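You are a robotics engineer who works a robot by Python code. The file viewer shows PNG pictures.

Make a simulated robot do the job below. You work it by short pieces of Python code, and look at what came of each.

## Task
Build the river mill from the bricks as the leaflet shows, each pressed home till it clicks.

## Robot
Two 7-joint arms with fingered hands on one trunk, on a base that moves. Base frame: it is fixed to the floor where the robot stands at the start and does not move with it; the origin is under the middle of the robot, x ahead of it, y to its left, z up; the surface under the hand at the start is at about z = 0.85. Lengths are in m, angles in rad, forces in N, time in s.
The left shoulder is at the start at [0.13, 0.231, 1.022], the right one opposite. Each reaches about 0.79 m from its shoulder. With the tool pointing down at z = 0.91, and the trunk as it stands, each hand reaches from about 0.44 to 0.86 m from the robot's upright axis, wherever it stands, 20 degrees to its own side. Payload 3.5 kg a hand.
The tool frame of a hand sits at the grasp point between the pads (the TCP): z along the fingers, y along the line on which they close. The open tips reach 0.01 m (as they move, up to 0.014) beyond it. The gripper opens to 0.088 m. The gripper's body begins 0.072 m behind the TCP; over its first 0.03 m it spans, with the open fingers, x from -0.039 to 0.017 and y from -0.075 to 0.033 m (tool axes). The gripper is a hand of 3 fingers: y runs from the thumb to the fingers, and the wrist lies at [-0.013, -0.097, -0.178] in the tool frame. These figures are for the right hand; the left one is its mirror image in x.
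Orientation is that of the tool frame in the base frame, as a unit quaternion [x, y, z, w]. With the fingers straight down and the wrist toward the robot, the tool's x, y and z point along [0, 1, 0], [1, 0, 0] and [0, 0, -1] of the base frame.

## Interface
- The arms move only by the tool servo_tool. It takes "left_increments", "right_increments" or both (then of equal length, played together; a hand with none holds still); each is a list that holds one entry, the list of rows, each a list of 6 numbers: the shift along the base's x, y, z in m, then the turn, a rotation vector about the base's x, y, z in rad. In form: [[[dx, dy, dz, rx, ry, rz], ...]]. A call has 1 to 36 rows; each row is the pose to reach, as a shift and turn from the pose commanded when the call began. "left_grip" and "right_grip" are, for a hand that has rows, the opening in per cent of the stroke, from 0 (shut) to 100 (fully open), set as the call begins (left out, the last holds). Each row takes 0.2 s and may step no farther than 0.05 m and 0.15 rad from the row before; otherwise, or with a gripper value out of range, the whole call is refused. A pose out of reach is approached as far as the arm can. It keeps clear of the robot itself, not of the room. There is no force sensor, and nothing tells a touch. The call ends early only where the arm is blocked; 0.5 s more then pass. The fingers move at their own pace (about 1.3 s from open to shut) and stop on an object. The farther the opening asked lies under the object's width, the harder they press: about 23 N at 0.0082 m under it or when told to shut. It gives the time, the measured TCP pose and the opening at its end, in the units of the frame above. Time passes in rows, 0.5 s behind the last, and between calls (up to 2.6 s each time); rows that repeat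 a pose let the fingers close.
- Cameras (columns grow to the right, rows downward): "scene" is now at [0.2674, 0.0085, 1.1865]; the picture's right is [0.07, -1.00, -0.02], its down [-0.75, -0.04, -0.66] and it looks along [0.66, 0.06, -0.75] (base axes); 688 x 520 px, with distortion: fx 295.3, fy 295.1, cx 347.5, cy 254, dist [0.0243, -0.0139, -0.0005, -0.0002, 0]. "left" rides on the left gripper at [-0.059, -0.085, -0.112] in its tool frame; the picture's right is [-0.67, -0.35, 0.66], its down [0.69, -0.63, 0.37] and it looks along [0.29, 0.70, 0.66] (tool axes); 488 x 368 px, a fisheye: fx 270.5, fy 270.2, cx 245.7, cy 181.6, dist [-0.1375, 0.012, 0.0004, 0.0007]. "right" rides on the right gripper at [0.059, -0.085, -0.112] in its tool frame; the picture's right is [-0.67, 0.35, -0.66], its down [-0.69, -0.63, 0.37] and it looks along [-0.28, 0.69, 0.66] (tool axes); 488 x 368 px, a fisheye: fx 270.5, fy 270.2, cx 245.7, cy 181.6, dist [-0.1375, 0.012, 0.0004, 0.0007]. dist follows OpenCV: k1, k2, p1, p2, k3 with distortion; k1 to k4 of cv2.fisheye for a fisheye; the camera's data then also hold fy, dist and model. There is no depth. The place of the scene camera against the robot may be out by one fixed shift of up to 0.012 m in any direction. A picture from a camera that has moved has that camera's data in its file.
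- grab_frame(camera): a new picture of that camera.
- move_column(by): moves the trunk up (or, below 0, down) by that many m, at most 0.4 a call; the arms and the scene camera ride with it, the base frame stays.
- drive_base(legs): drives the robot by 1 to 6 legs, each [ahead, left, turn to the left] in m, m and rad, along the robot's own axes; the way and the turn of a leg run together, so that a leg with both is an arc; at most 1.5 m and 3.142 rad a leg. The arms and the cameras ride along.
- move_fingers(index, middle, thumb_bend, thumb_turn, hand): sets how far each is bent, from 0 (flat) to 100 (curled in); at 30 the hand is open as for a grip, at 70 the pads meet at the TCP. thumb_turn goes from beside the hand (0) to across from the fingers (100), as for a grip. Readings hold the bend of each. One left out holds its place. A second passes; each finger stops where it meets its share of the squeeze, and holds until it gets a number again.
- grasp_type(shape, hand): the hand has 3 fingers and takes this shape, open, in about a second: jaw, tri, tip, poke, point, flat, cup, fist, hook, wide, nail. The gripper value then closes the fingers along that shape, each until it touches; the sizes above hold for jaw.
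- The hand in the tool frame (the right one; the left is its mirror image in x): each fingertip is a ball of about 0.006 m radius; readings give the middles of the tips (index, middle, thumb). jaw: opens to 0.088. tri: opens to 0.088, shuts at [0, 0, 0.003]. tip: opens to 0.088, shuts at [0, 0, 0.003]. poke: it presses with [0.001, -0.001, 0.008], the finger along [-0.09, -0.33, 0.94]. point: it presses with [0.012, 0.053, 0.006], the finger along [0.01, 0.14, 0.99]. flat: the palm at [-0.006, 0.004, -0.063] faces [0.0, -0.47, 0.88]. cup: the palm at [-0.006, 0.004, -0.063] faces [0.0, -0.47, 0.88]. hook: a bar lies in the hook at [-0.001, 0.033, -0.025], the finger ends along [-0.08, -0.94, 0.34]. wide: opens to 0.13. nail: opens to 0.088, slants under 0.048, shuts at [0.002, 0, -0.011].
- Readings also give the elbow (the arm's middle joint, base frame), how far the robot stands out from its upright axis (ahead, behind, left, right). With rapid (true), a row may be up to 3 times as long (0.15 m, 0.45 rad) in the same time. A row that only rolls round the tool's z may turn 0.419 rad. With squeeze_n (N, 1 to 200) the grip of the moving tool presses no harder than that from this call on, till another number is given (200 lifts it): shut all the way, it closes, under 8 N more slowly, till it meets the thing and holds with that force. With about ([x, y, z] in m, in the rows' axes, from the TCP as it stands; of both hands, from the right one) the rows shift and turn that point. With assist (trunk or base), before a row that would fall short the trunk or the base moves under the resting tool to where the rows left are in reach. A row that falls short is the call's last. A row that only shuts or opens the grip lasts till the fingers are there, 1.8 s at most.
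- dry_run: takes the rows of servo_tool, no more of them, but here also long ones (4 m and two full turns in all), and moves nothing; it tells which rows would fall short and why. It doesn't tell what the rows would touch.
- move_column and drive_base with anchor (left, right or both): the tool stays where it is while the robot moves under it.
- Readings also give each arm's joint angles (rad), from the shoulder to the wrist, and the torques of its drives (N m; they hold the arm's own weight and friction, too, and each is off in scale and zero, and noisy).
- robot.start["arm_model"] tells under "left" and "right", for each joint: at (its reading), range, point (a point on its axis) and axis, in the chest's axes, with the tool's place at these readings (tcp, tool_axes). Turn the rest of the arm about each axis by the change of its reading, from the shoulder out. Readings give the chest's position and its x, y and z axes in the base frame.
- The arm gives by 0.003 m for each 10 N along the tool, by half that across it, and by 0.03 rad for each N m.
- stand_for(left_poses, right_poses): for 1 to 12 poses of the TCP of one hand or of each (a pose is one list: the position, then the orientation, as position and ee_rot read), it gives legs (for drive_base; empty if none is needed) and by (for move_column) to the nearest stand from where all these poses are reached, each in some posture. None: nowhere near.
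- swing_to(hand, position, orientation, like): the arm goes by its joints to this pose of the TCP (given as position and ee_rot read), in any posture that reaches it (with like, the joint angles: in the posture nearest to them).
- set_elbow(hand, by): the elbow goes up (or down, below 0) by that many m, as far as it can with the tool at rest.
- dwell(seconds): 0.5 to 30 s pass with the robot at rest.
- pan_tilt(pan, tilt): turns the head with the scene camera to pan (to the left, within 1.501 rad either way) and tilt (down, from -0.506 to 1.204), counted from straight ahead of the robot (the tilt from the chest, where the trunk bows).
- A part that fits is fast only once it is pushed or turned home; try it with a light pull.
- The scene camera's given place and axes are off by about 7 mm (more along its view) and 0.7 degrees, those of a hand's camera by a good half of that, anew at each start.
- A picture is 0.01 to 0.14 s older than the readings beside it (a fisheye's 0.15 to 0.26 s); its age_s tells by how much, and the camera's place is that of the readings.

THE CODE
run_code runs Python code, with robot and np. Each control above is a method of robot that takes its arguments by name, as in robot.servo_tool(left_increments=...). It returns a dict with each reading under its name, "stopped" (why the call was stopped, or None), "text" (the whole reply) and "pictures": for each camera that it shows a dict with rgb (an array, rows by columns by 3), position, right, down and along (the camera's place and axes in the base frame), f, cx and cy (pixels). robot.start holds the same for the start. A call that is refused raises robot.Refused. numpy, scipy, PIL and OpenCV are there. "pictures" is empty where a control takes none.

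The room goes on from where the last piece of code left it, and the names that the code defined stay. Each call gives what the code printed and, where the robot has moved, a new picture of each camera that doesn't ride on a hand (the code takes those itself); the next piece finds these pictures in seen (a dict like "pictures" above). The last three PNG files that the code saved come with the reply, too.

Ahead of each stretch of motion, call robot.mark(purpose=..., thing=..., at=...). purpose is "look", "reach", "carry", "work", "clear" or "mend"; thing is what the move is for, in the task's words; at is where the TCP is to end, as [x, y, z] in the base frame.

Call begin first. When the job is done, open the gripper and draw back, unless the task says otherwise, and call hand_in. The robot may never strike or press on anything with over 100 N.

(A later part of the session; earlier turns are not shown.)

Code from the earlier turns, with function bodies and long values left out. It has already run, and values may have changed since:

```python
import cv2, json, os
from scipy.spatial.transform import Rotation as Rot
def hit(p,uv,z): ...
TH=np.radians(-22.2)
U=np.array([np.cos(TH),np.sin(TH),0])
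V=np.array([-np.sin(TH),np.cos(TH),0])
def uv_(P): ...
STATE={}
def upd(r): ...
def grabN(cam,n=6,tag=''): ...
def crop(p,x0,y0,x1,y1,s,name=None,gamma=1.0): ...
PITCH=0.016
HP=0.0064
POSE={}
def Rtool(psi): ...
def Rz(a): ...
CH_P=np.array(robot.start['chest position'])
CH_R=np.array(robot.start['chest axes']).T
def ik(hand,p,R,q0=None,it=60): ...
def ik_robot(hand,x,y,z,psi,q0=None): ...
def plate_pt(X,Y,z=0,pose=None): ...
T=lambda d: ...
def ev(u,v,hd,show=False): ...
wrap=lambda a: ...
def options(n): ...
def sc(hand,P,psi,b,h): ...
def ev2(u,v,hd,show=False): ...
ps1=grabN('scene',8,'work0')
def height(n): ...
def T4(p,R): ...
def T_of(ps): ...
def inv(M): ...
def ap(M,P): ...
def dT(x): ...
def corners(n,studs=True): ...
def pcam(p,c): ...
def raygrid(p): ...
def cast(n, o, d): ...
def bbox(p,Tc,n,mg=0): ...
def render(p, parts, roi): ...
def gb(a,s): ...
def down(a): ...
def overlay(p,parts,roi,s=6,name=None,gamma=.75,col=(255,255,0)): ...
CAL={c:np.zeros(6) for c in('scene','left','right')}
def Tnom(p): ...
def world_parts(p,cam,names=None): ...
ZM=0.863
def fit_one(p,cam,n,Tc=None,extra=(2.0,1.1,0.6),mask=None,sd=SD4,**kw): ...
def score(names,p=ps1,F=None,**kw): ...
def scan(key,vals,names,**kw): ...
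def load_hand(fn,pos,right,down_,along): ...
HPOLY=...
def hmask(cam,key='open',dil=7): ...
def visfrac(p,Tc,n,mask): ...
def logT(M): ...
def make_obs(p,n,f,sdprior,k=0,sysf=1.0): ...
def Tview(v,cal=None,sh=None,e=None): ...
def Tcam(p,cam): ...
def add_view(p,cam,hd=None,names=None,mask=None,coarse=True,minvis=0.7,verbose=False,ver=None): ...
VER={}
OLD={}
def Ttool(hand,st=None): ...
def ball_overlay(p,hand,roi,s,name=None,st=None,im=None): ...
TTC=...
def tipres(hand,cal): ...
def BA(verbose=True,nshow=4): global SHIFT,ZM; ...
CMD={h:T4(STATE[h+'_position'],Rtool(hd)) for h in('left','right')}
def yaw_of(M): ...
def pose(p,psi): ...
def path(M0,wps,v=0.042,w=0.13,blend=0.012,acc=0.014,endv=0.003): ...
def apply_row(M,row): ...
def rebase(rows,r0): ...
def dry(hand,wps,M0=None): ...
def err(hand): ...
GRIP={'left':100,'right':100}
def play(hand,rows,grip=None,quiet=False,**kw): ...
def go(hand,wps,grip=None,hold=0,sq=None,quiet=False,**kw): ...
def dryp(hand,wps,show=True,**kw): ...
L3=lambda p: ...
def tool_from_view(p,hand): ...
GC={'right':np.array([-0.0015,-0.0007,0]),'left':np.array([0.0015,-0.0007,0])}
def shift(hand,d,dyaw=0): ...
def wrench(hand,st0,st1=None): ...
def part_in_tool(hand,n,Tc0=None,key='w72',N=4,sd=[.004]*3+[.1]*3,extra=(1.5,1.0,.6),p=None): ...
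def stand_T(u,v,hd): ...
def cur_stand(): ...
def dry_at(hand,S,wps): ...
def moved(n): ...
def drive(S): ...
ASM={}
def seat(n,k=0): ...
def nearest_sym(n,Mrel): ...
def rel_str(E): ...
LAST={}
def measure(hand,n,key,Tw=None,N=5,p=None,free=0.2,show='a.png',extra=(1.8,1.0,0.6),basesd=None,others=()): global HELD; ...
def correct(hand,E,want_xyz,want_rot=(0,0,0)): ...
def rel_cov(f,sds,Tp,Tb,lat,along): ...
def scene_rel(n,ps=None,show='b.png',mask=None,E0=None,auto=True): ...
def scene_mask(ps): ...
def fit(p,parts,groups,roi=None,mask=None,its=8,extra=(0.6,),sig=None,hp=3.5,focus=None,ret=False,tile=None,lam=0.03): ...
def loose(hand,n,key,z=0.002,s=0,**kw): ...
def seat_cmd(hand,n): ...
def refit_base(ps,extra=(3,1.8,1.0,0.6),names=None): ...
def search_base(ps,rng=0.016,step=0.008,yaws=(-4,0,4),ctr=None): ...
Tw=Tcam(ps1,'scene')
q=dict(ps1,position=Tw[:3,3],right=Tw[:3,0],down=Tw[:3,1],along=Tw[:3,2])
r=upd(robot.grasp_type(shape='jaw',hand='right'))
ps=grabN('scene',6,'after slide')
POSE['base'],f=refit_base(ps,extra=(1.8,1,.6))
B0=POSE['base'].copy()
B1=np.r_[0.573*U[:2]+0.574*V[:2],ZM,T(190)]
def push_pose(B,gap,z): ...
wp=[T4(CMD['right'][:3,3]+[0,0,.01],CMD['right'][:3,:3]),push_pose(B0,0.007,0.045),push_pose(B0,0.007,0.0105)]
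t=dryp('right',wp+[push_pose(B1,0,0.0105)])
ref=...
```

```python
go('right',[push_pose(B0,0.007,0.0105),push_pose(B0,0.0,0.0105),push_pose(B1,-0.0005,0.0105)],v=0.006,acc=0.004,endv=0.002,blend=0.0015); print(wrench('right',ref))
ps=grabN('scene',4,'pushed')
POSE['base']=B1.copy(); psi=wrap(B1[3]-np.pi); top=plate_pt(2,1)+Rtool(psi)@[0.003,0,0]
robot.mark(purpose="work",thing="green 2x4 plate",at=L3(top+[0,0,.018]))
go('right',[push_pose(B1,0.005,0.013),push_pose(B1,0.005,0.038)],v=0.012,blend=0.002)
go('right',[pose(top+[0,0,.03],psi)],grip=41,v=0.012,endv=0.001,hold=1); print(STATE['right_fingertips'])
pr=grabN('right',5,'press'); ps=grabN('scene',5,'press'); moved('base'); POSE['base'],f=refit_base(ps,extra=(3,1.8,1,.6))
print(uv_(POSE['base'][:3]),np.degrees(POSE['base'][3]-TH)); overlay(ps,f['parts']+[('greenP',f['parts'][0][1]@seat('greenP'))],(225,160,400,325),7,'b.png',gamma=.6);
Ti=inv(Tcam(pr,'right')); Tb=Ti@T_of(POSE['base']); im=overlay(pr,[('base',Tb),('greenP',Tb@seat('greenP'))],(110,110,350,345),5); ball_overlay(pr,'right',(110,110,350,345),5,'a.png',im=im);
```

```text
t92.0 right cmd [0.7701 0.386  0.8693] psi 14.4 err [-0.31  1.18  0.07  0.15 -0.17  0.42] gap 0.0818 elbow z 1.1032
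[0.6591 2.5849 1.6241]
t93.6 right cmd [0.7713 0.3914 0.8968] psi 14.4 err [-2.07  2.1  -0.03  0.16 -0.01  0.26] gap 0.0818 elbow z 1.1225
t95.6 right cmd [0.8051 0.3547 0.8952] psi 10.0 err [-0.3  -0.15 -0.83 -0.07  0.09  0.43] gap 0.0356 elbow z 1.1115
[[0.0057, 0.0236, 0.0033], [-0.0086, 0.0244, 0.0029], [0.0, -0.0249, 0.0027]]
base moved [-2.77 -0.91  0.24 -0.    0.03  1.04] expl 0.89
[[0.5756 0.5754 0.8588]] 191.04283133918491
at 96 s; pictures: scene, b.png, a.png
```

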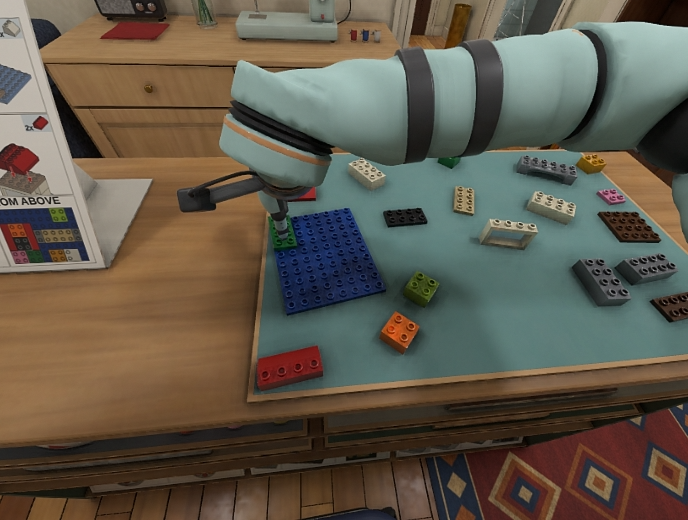

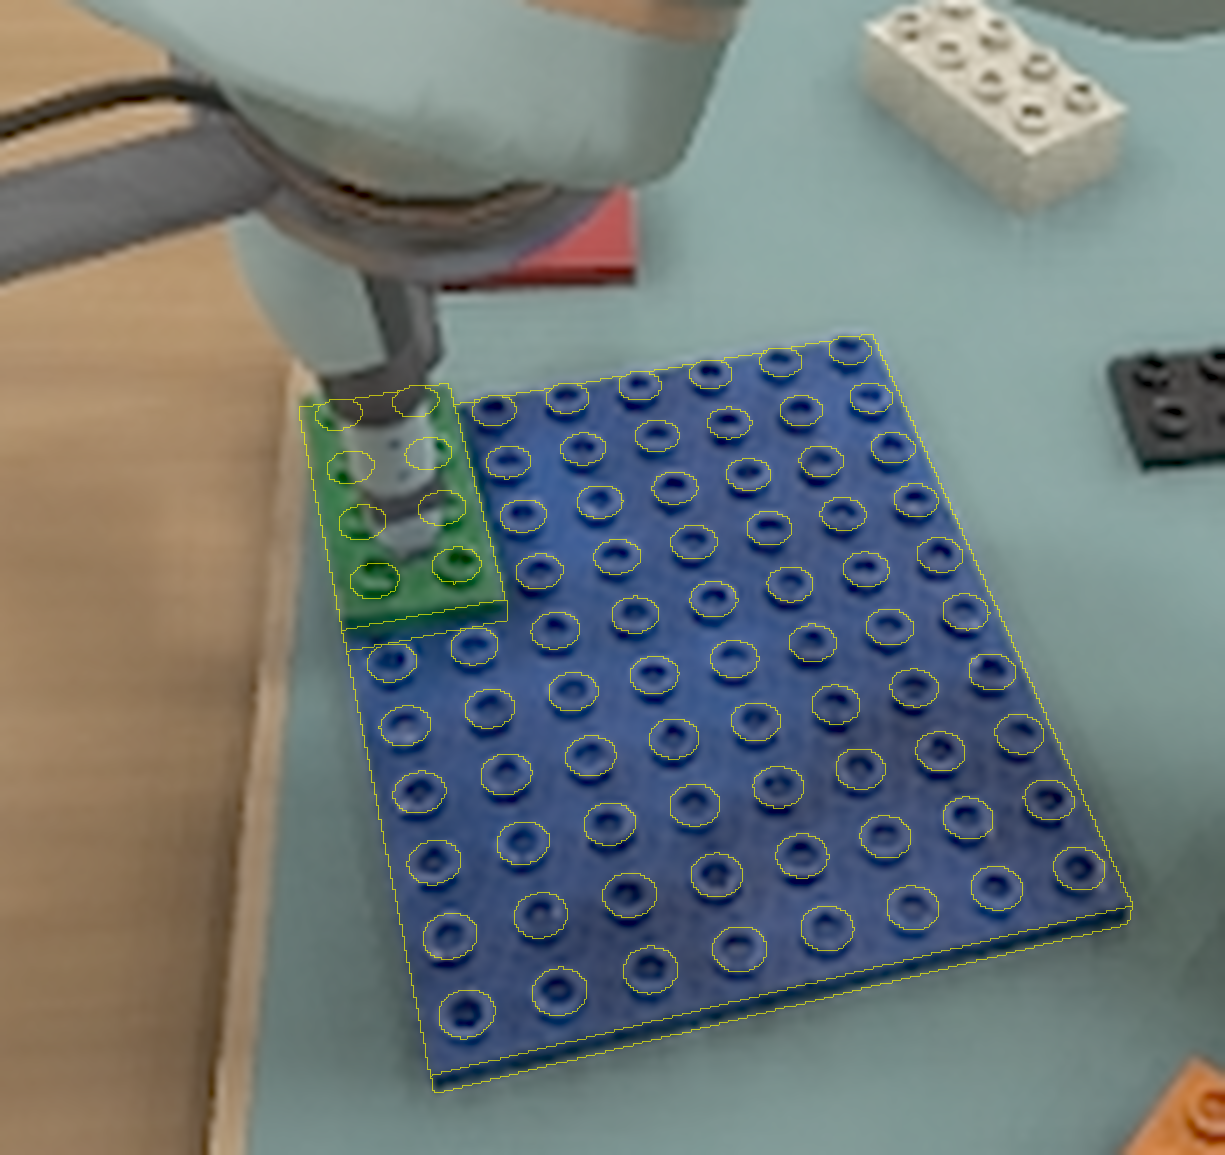

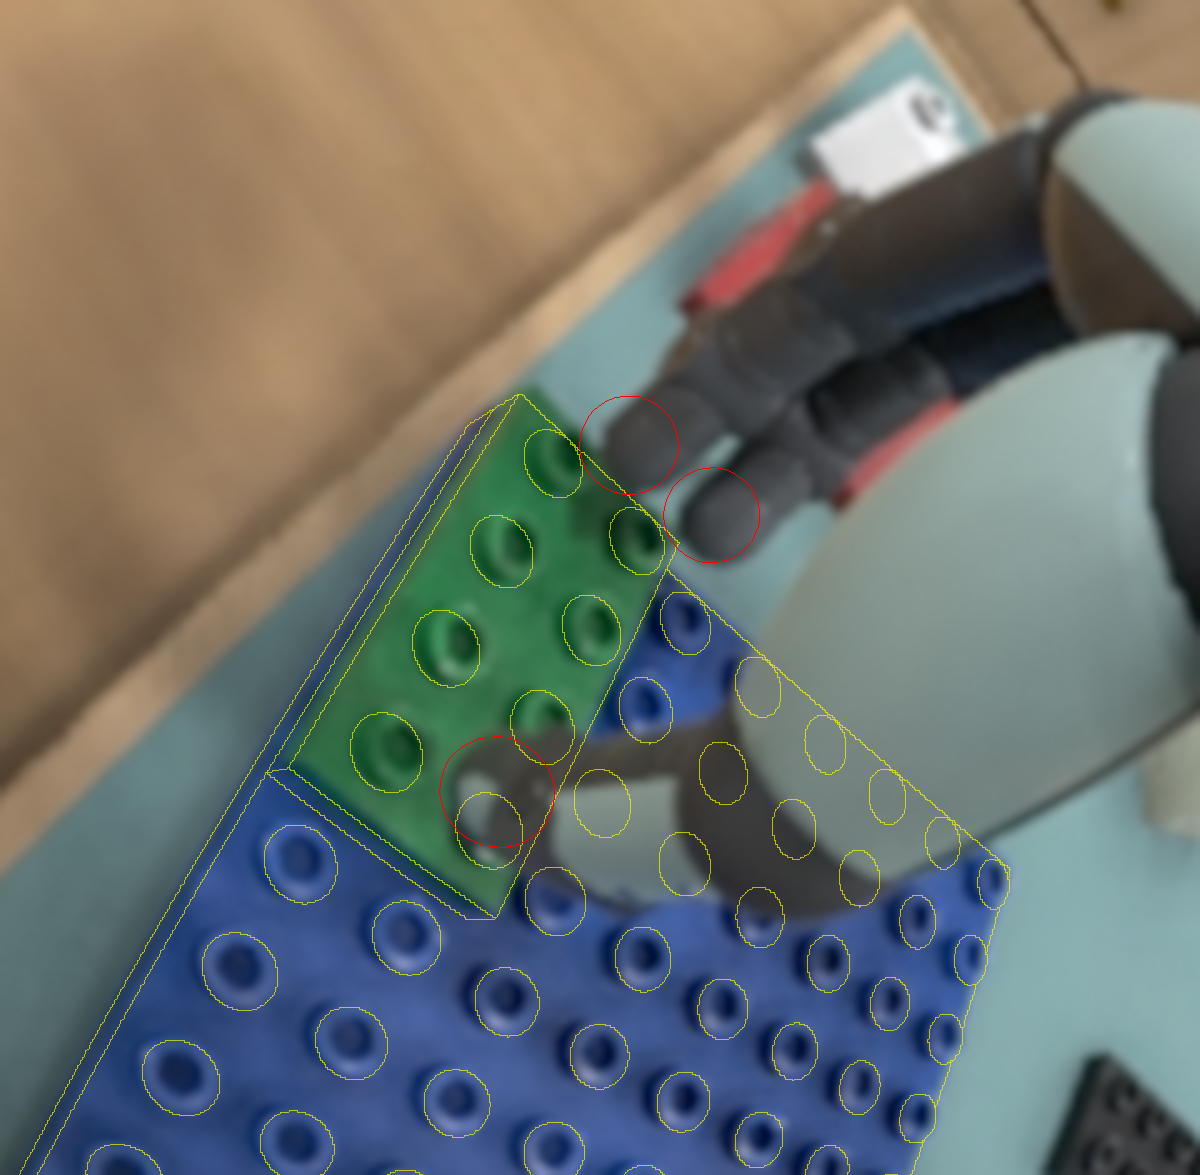

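```python
HPOLY['w36']=np.array([(600,450),(630,390),(690,330),(790,260),(860,195),(1035,125),(1080,90),(1890,200),(1890,1290),(1400,1290),(1400,820),(1190,725),(1000,835),(880,900),(780,925),(700,900),(620,920),(540,885),(470,855),(440,800),(460,750),(520,725),(600,738),(730,705),(760,620),(810,540),(730,570),(690,555),(680,495),(630,492)])/5+[110,110]
E=loose('right','greenP','w36',p=pr,show=None)
Sc=seat_cmd('right','greenP'); psi=np.arctan2(Sc[1,0],Sc[0,0])+np.pi; top=Sc[:3,3]+Rtool(psi)@[0.003,0,0]
def toolz(): return (inv(LAST['Tb_tool'])[2,3]-HP)*1e3
go('right',[pose(top+[0,0,.0235],psi)],v=0.004,endv=0.001); ref=dict(STATE)
for z in(0.018,0.013):
    go('right',[pose(top+[0,0,z],psi)],v=0.002,endv=0.001); print('  F',wrench('right',ref),STATE['right_fingertips'])
    E=loose('right','greenP','w36'); print('  tool',toolz())
```

```text
greenP vs seat dXYZ [ 0.03 -0.34  1.69] rot [-5.57 -0.27  0.17] expl 0.92 sd mm [[0.02, 0.05, 0.09], [0.27, 0.21, 0.35]] | base shift [ 0.  -0.1  0.1 -0.  -0.   0. ]
t96.5 right cmd [0.8073 0.3569 0.8894] psi 10.7 err [ 0.04 -0.33 -0.88  0.43  0.2   0.16] gap 0.0354 elbow z 1.1051
t97.6 right cmd [0.8073 0.3569 0.8839] psi 10.7 err [-0.96  0.27  0.52  0.47 -0.21  0.23] gap 0.0361 elbow z 1.1058
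  F [0.2247 0.6003 6.7468] [[0.0057, 0.0236, 0.0033], [-0.0086, 0.0244, 0.0029], [0.0007, -0.0252, 0.0019]]
greenP vs seat dXYZ [-0.33 -0.09  0.98] rot [-2.61 -1.05  0.11] expl 0.92 sd mm [[0.02, 0.06, 0.1], [0.24, 0.17, 0.29]] | base shift [ 0.   0.   0.1 -0.1  0.   0. ]
  tool 20.153018504136842
t98.5 right cmd [0.8073 0.3569 0.8789] psi 10.7 err [ 0.24 -0.63  4.52  0.35 -0.61  0.23] gap 0.0369 elbow z 1.1016
  F [ 1.4475  0.1227 17.4093] [[0.0057, 0.0236, 0.0033], [-0.0086, 0.0244, 0.0029], [0.0007, -0.0252, 0.0019]]
greenP vs seat dXYZ [ 0.1  -0.35  1.15] rot [-0.1  -2.01  0.2 ] expl 0.93 sd mm [[0.02, 0.05, 0.1], [0.24, 0.16, 0.29]] | base shift [-0.   0.2  0.2 -0.1  0.2 -0. ]
  tool 18.883643683765325
at 99 s; pictures: scene, a.png
```

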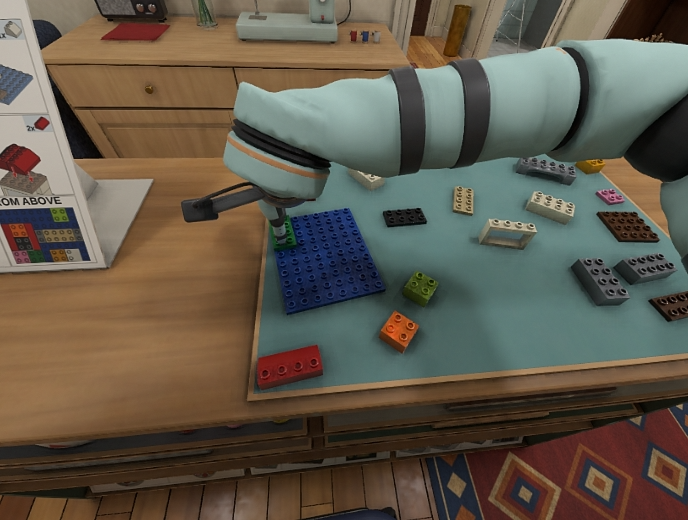

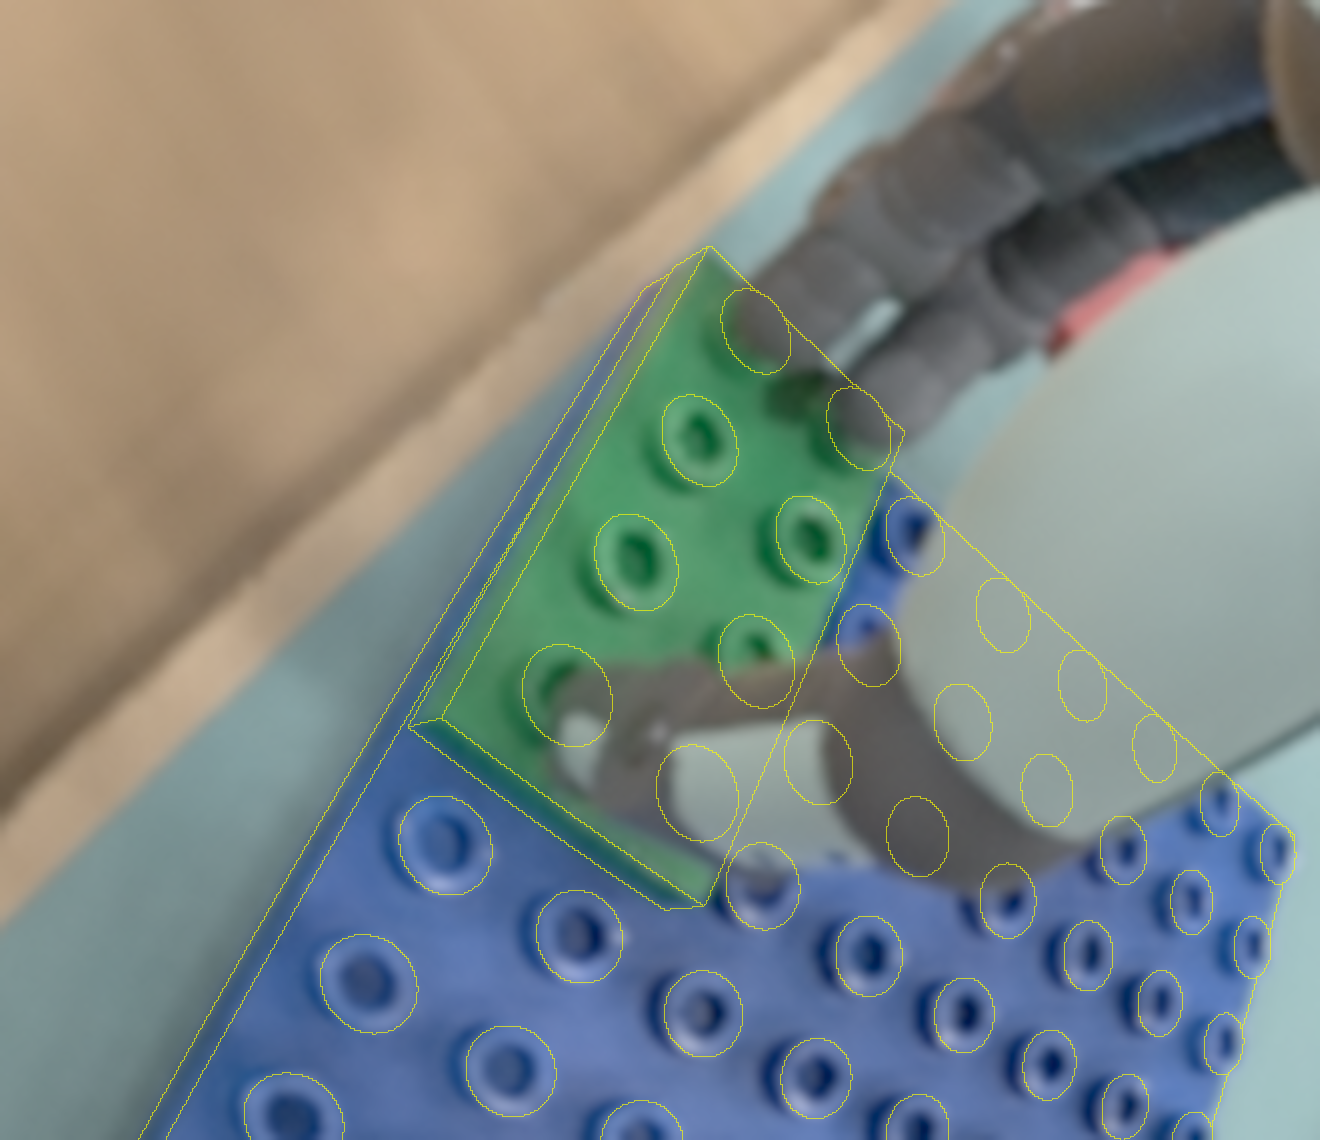

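```python
def rock(hand,deg,pt,dz=0):
    """turn about the tool's x through pt (tool frame); deg>0 lowers the thumb"""
    M=CMD[hand]@T4(pt,np.eye(3))@dT(np.r_[0,0,0,-np.radians(deg),0,0])@T4(-np.array(pt),np.eye(3)); M[2,3]-=dz; return M
Mn=rock('right',3.2,[0,0.024,0.014],0.0012); print(ap(Mn,[0,-.025,.008])-ap(CMD['right'],[0,-.025,.008]),ap(Mn,[0,.024,.008])-ap(CMD['right'],[0,.024,.008]))
go('right',[Mn],v=0.004,w=0.02,acc=0.003,endv=0.002); print('  F',wrench('right',ref),STATE['right_fingertips'])
E=loose('right','greenP','w36',z=0.0005); print('  tool',toolz()); Ef=scene_rel('greenP')
```

```text
[-0.0003  0.0001 -0.0039] [-0.0003  0.0001 -0.0012]
t99.6 right cmd [0.8065 0.3571 0.8763] psi 10.7 err [ 0.26  0.82  5.88 -0.04 -0.22  0.39] gap 0.037 elbow z 1.1038
  F [-1.5604 -0.0358 19.5378] [[0.0057, 0.0236, 0.0033], [-0.0086, 0.0244, 0.0029], [0.0007, -0.0252, 0.0019]]
greenP vs seat dXYZ [ 0.11 -0.3   0.31] rot [ 0.1  -0.74  0.18] expl 0.93 sd mm [[0.03, 0.06, 0.09], [0.28, 0.17, 0.31]] | base shift [-0.   0.1  0.2 -0.1  0.2 -0. ]
  tool 17.204752110288595
   scene dXYZ [ 0.14 -0.05 -0.22] rot [ 0.29 -1.03 -0.07] expl 0.89 chi 0.9 => fused [-0.12 -0.11 -0.08] +- [0.45 0.27 0.57]
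at 100 s; pictures: scene, a.png, b.png
```

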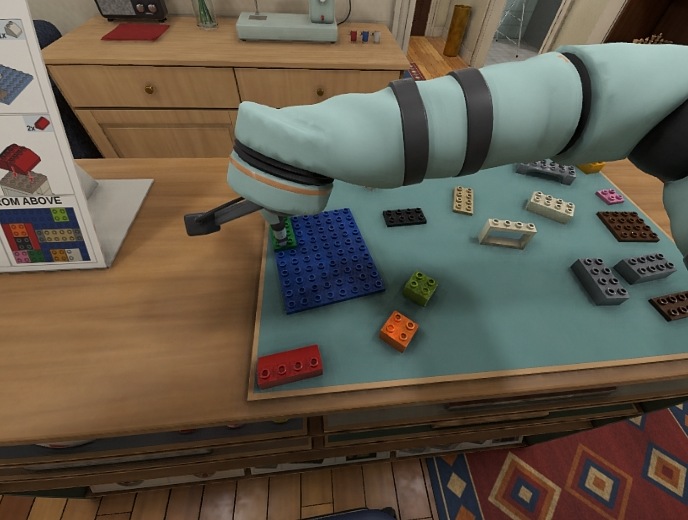

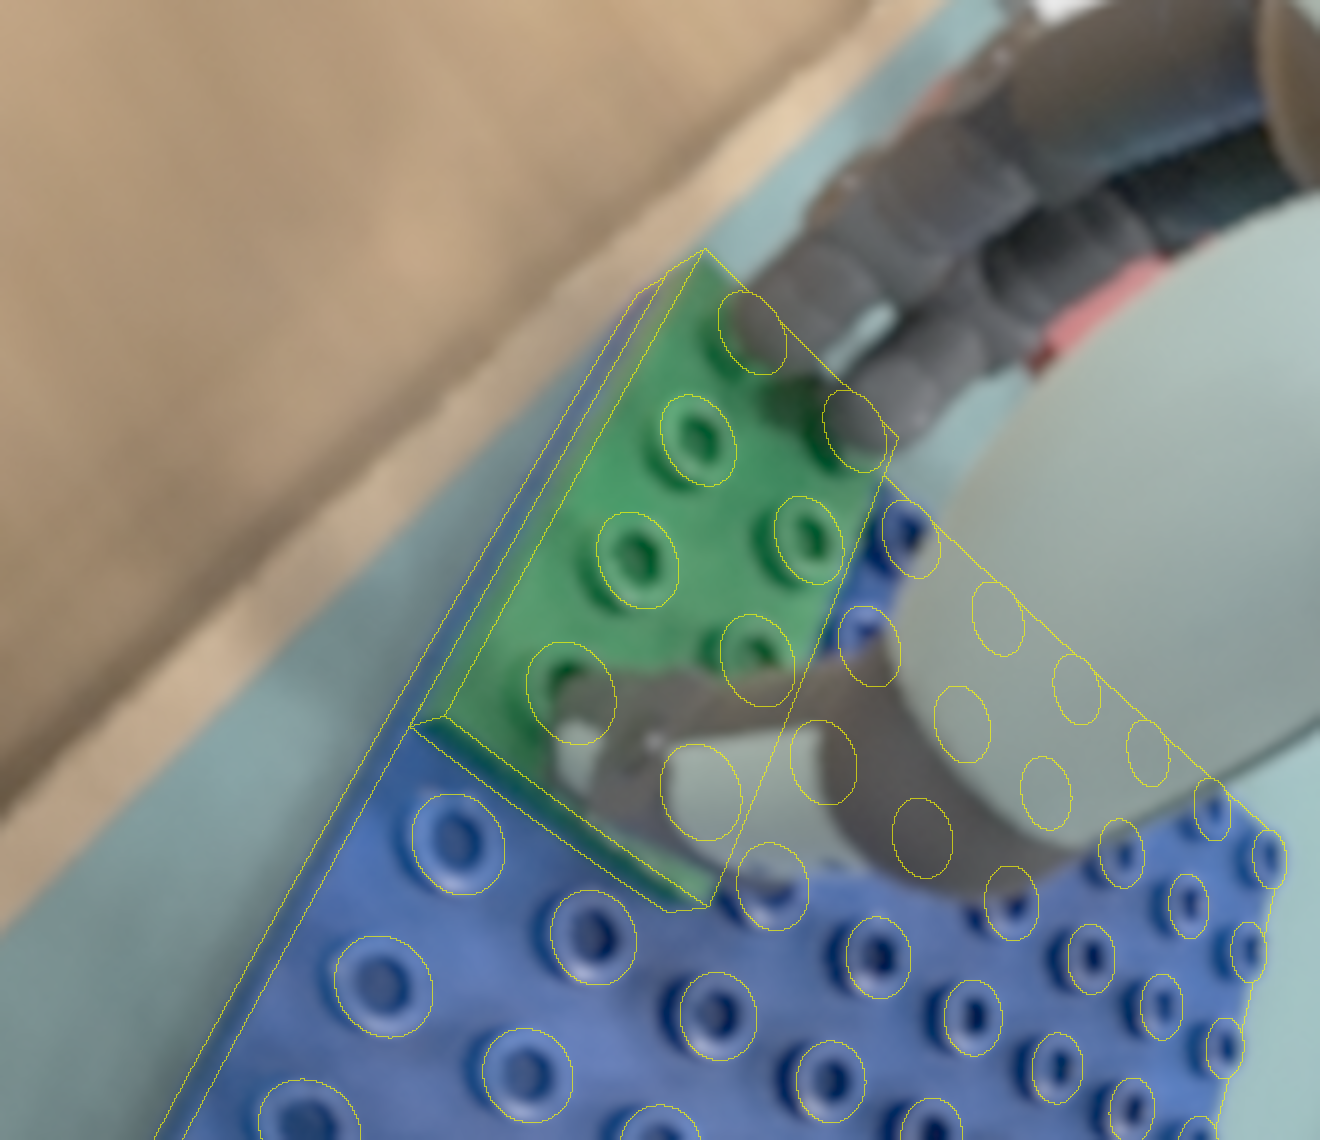

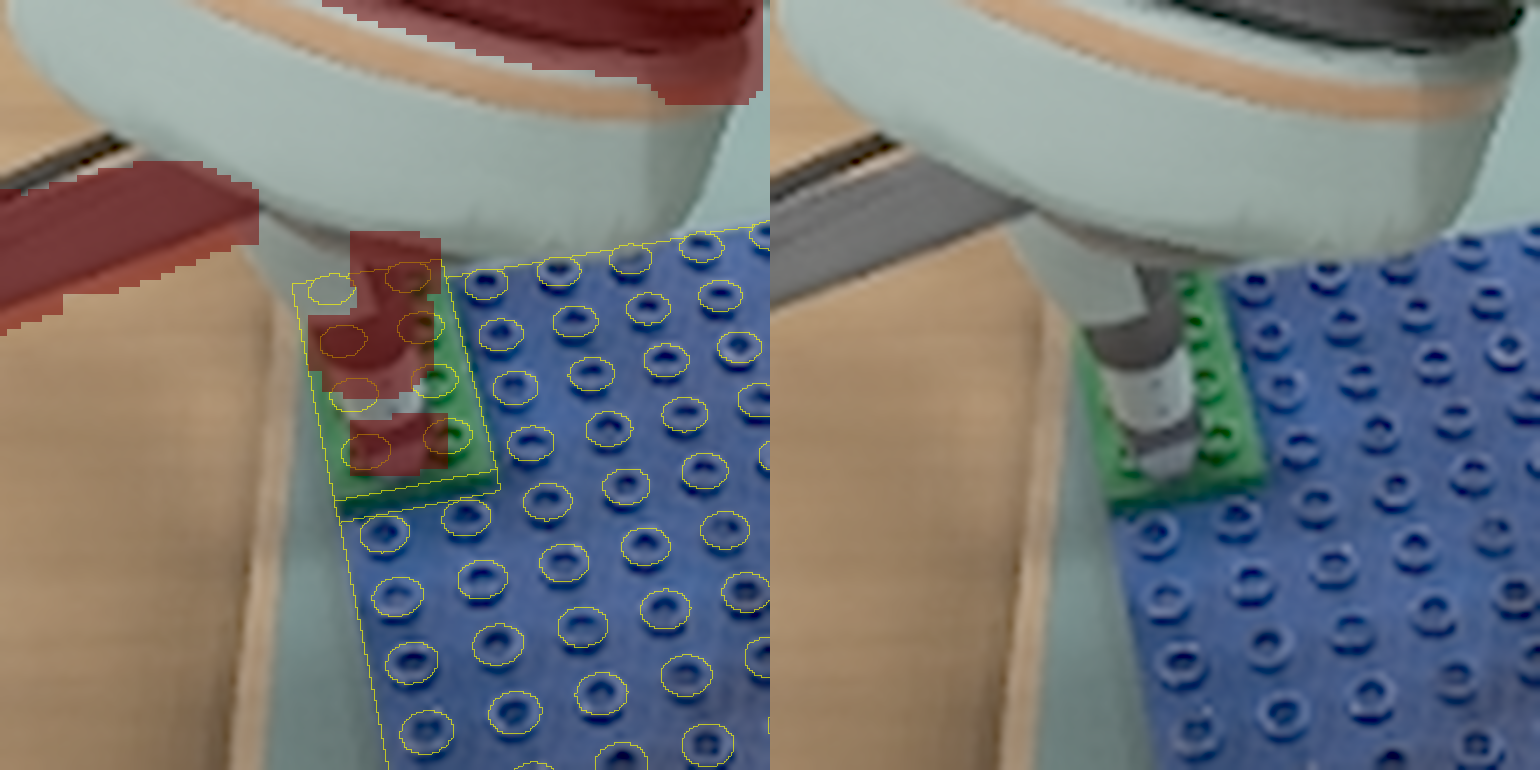

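```python
go('right',[rock('right',1.5,[0,0.024,0.014],0.003)],v=0.003,w=0.02,acc=0.003,endv=0.002); print('  F',wrench('right',ref),STATE['right_fingertips'])
E=loose('right','greenP','w36',z=0.0003); print('  tool',toolz())
```

```text
t100.5 right cmd [0.8062 0.3571 0.8727] psi 10.7 err [-1.82  0.86  9.33  0.21  0.04  0.56] gap 0.0371 elbow z 1.1038
  F [-4.7121 -2.1139 28.7052] [[0.0057, 0.0236, 0.0033], [-0.0104, 0.0254, 0.0024], [-0.0012, -0.0249, 0.0023]]
greenP vs seat dXYZ [ 0.38 -0.42  0.45] rot [-0.14 -0.39  0.12] expl 0.94 sd mm [[0.03, 0.05, 0.09], [0.36, 0.22, 0.38]] | base shift [-0.   0.   0.2 -0.1  0.1 -0. ]
  tool 16.862426624854585
at 100 s; pictures: scene, a.png
```

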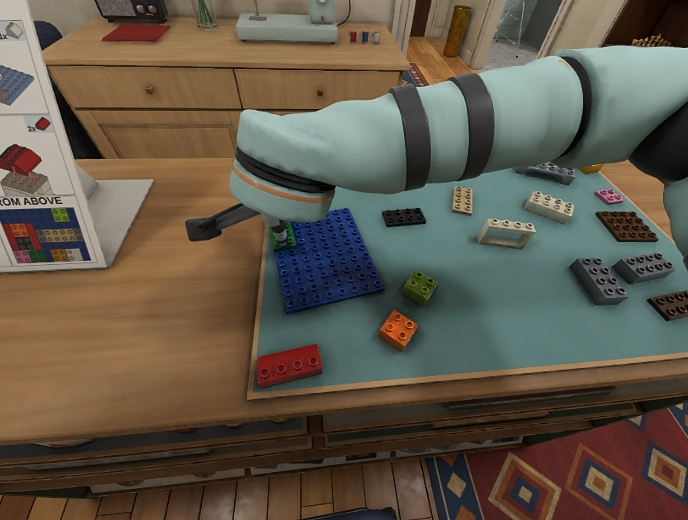

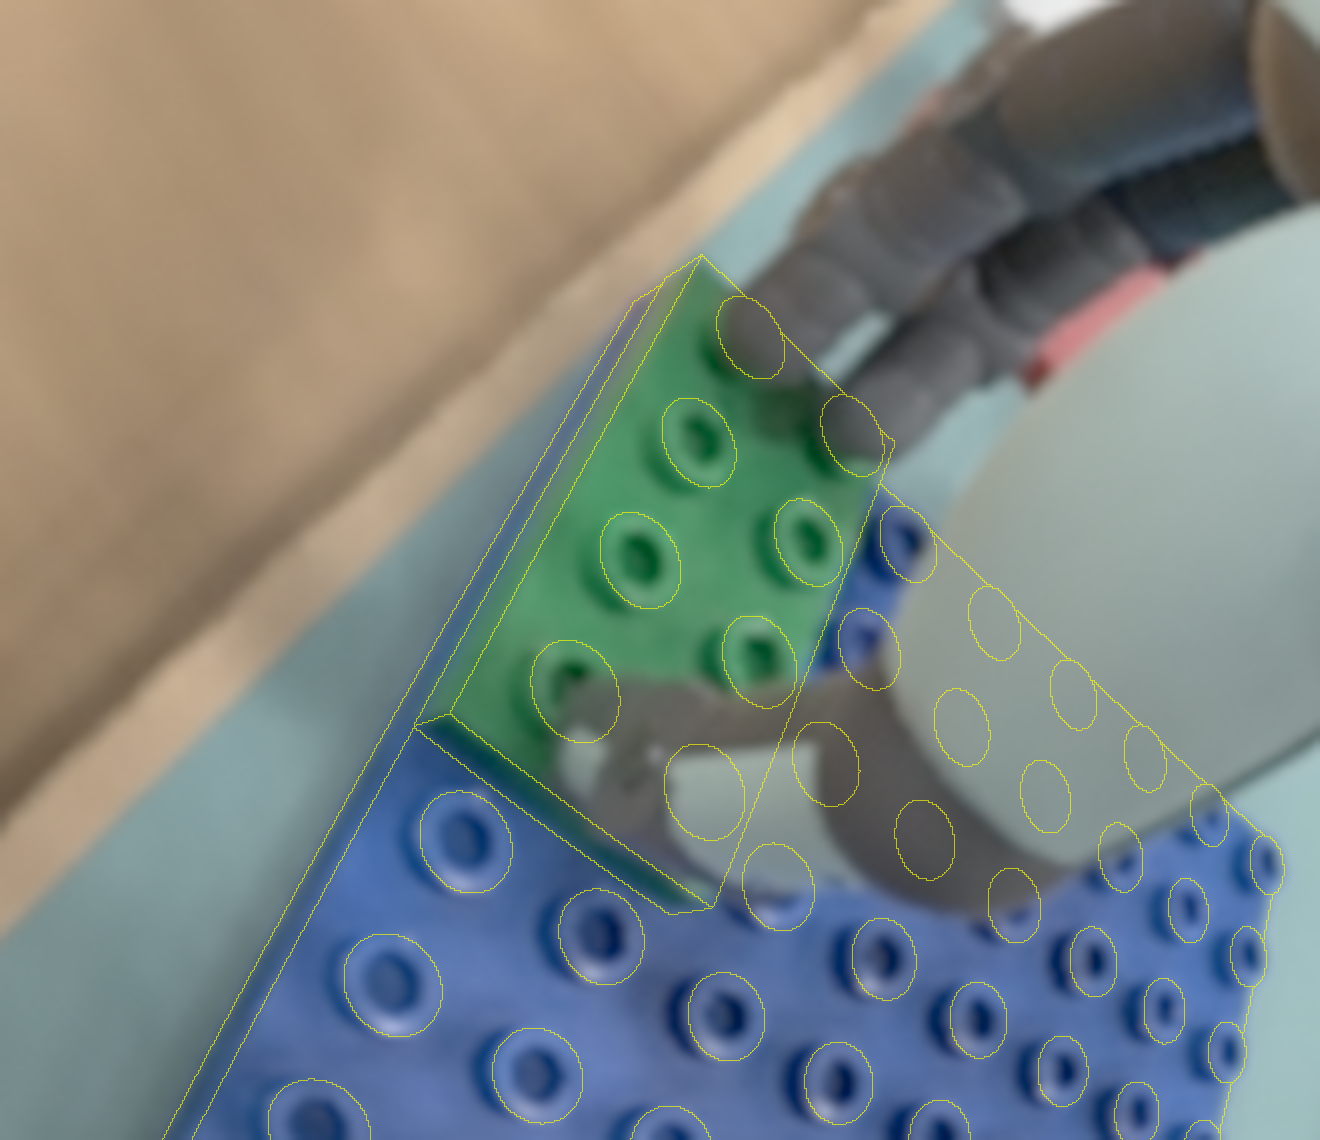

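```python
def seated(hand,n,key,p=None,show='a.png',cam=None,mask=None,s=0):
    cam=cam or hand; p=p or grabN(cam,6,'seated '+n); Ti=inv(Tcam(p,cam)); Tb=Ti@T_of(POSE['base']); S0=T4(seat(n)[:3,3],np.eye(3))
    parts=[('base',Tb)]+[(m,Tb@A) for m,A in ASM.items() if m!=n]+[(n,Tb@seat(n,s))]; k=len(parts)-1
    if mask is None: mask=hmask(hand,key,9) if cam!='scene' else scene_mask(p)
    f=fit(p,parts,[dict(idx=list(range(k+1)),T=Tb@S0,sd=[.003,.003,.0015,.002,.002,.02])],mask=mask,extra=(1.8,1.0),its=5); parts=f['parts']; Tb=parts[0][1]
    f=fit(p,parts[:k]+[parts[k]],[dict(idx=list(range(k)),T=Tb@S0,sd=[.002,.002,.001,.002,.002,.01])],mask=mask,extra=(0.6,),its=6); Tb=f['parts'][0][1]
    parts=f['parts'][:k]+[(n,Tb@seat(n,s))]
    f2=fit(p,parts,[dict(idx=[k],T=parts[k][1],sd=[.00008,.00008,.003,.05,.05,.001])],mask=mask,extra=(1.0,0.6),its=7)
    E=inv(parts[k][1])@f2['parts'][k][1]; z=ap(E,corners(n)[:4])[:,2]*1e3
    print(f"{n} [{cam}] corner gaps mm",z.round(2),f"mean {z.mean():.2f} +-{f2['sd'][0,2]*1e3:.2f} expl {f2['expl']:.2f}")
    if cam!='scene': LAST.update(Tb_tool=TTC[hand]@dT(CAL[hand])@Tb,S0=S0,Tb_world=Tcam(p,cam)@Tb,p=p)
    if show:
        c=pcam(p,parts[k][1][:3,3])[0].astype(int); H,W=p['rgb'].shape[:2]; r=(110,95) if cam!='scene' else (60,55)
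        x0=int(np.clip(c[0]-r[0],0,W-2*r[0])); y0=int(np.clip(c[1]-r[1],0,H-2*r[1])); overlay(p,parts,(x0,y0,x0+2*r[0],y0+2*r[1]),5 if cam!='scene' else 8,show,gamma=.55)
    return z
robot.mark(purpose="clear",thing="green 2x4 plate",at=L3(top+[0,0,.045]))
go('right',[pose(top+[0,0,.021],psi),pose(top+[0,0,.045],psi)],v=0.012,w=0.05,acc=0.006,endv=0.002,blend=0.002)
seated('right','greenP','w36'); seated('right','greenP','w36',cam='scene',show='b.png');
```

```text
t102.1 right cmd [0.8073 0.3569 0.9109] psi 10.7 err [ 0.44  0.67 -0.58  0.16 -0.02  0.32] gap 0.0347 elbow z 1.1235
greenP [right] corner gaps mm [-0.53 -0.07  0.05 -0.41] mean -0.24 +-0.11 expl 0.94
greenP [scene] corner gaps mm [ 0.16 -0.24  0.05  0.45] mean 0.11 +-0.21 expl 0.90
at 102 s; pictures: scene, a.png, b.png
```

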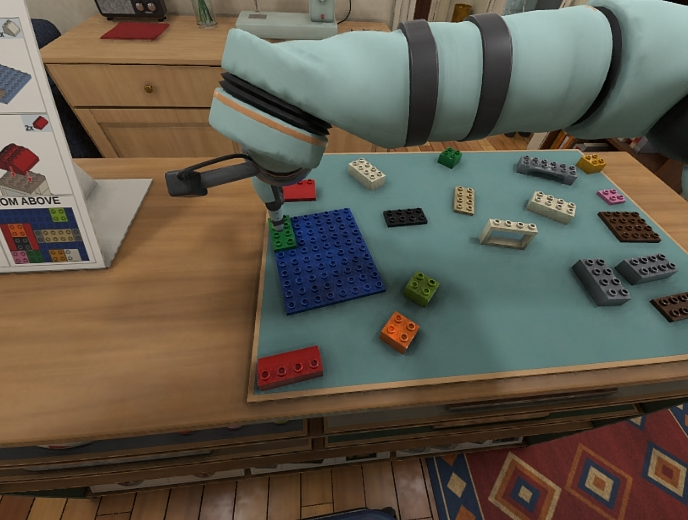

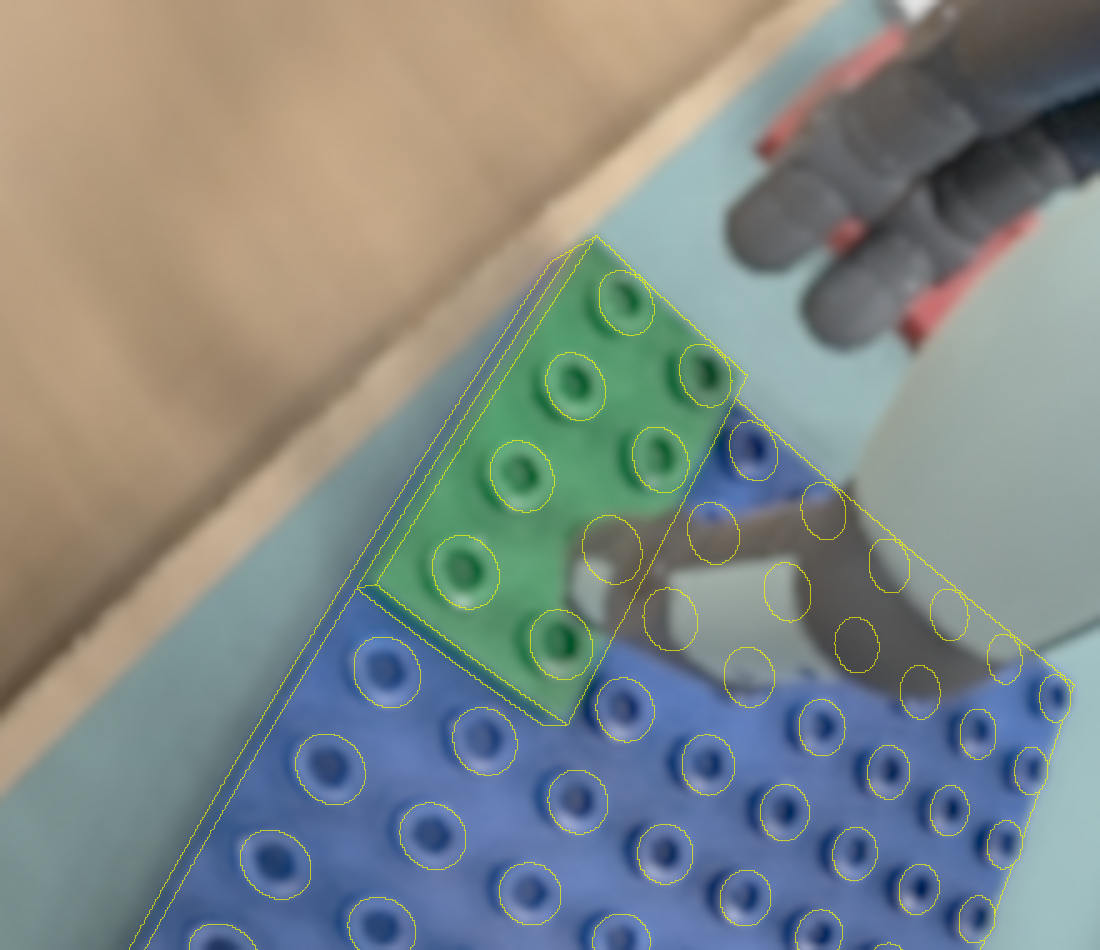

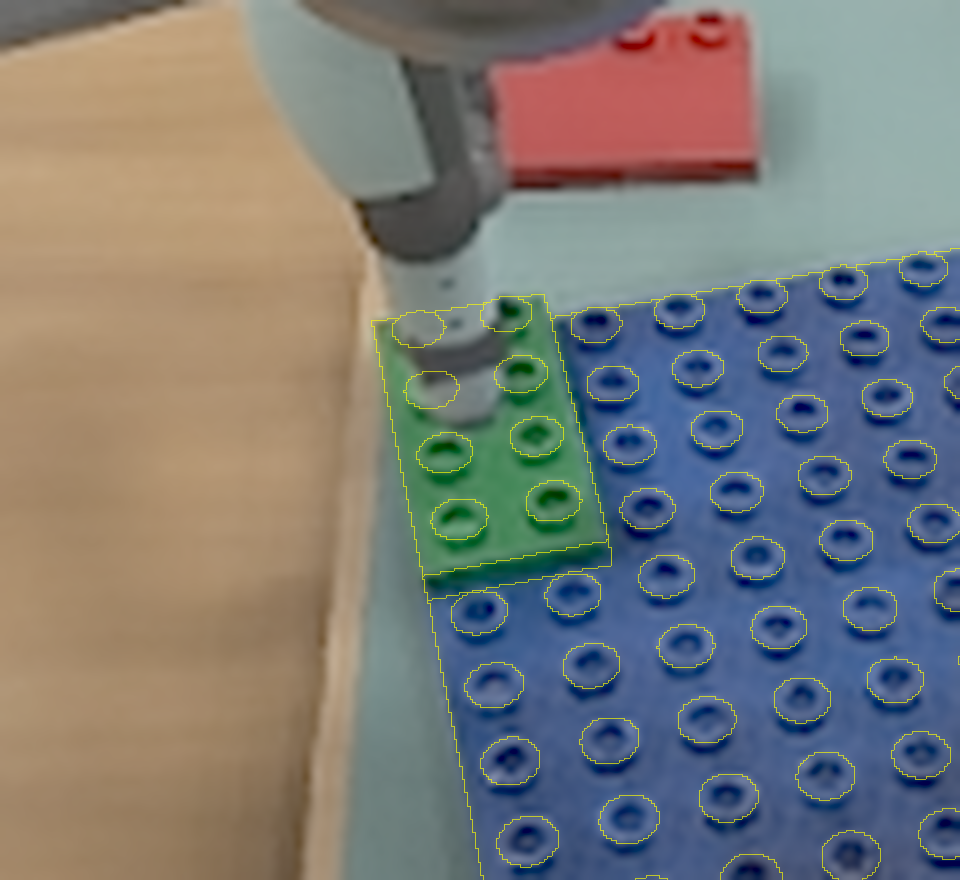

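```python
ASM['greenP']=seat('greenP'); OLD['greenP'+VER['greenP']]=POSE.pop('greenP')
def tp_(u,v,z): return u*U+v*V+[0,0,z]
def marg(hand,S,P,psi):
    L=ap(inv(S),P); h=np.arctan2(S[1,0],S[0,0]); s=1 if hand=='right' else -1; d=s*wrap(psi-h)
    q,e,mg,el=ik('right',CH_R.T@(np.array([L[0],s*L[1],L[2]+0.004])-CH_P),CH_R.T@Rtool(d),None,36)
    m=min(mg,0.5*(q[3]-0.3)) if e<1.5e-3 else -e*5
    if d<np.radians(-45): m=min(m,4*(0.055-s*L[1]-max(0,L[0]-0.55)*0.6-max(0,-np.degrees(d)-80)*0.002))
    return m
psiX=wrap(POSE['base'][3]-np.pi); psiY=psiX-np.pi/2
jobs={'drag0':(POSE['brownP'][:3]+[0,0,.01],T(6.3)),'pick':(tp_(0.437,0.1165,ZM-.005),T(6.3)),'pickup':(tp_(0.437,0.1165,ZM+.04),T(6.3)),'place':(plate_pt(7,1,.0),psiY),'placeup':(plate_pt(7,1,.05),psiY),'greyA':(POSE['greyA'][:3]+[0,0,.02],T(-2))}
res=[]
for u in(-0.08,-0.05,-0.02,0.01):
  for v in(0.48,0.51,0.54,0.57):
    for hd in(-3,2,7,12):
        S=stand_T(u,v,hd); m=[marg('right',S,*j) for j in jobs.values()]; res.append((min(m),u,v,hd,np.round(m,2)))
res.sort(key=lambda r:-r[0])
for r in res[:8]: print(np.round(r[:4],2),r[4])
```

```text
[-0.02 -0.02  0.48 12.  ] [ 0.09  0.03 -0.02  0.01  0.01  0.09]
[-0.04 -0.05  0.48 12.  ] [ 0.2   0.14  0.06 -0.04 -0.04  0.2 ]
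[-0.06 -0.02  0.51  7.  ] [ 0.1   0.14 -0.06 -0.01 -0.01  0.17]
[-0.07 -0.05  0.51  7.  ] [ 0.11  0.16 -0.02 -0.07 -0.07  0.28]
[-0.08 -0.08  0.48 12.  ] [ 0.19  0.25  0.08 -0.08 -0.08  0.31]
[-0.11  0.01  0.48  7.  ] [ 0.08  0.03  0.05 -0.11 -0.11  0.03]
[-0.11 -0.08  0.51 12.  ] [ 0.03  0.07 -0.11  0.05  0.05  0.34]
[-0.13 -0.08  0.51  7.  ] [ 0.1   0.15  0.01 -0.13 -0.13  0.4 ]
at 102 s; pictures: none, as the robot has not moved
```

```python
def arc(hand,Mend,zs,rise=None):
    """way points: up to the safe height zs, across, and straight down to Mend"""
    M0=CMD[hand]; a=M0[:3,3].copy(); b=Mend[:3,3].copy(); d=b-a; d[2]=0; L=np.linalg.norm(d); rv=Rot.from_matrix(Mend[:3,:3]@M0[:3,:3].T).as_rotvec(); wp=[]
    f0=min(0.25,0.35*max(zs-a[2],0)/max(L,1e-6)) if rise is None else rise; f1=min(0.25,0.35*max(zs-b[2],0)/max(L,1e-6))
    for f in (f0,1-f1):
        p=a+f*d; p[2]=zs; wp.append(T4(p,Rot.from_rotvec(f*rv).as_matrix()@M0[:3,:3]))
    if a[2]>=zs-0.003: wp=wp[1:]
    if b[2]>=zs-0.003: wp=wp[:-1]
    return wp+[Mend]
def grip_pose(hand,n,psi,z,off=(0,0,0)):
    return pose(POSE[n][:3]-Rtool(psi)@(GC[hand]+off)+[0,0,z],psi)
a=POSE['brownP'][3]; wp=arc('right',grip_pose('right','brownP',a,0.036),ZM+0.075)
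t=dryp('right',wp+[grip_pose('right','brownP',a,0.009),pose(tp_(0.434,0.125,ZM+.009),T(-110))])
if t.startswith('every'):
    robot.mark(purpose="reach",thing="brown 2x4 plate",at=L3(POSE['brownP'][:3]+[0,0,.009]))
    go('right',wp,grip=84,endv=0.0015); print(STATE['right_fingertips'],STATE['right_joint angles'])
    pr=grabN('right',5,'brownP hover'); overlay(pr,world_parts(pr,'right'),(0,0,488,368),3,'a.png')
```

```text
22 rows: every row is in reach
t106.8 right cmd [ 0.4687 -0.0636  0.8948] psi -83.8 err [-0.86 -0.21  0.17 -0.03 -0.23  0.33] gap 0.0757 elbow z 1.0926
[[0.0051, 0.043, 0.0025], [-0.0093, 0.0426, 0.0047], [-0.0004, -0.0436, 0.0026]] [2.086, 2.122, -1.696, 2.332, -2.714, 2.274, -1.906]
at 107 s; pictures: scene, a.png
```

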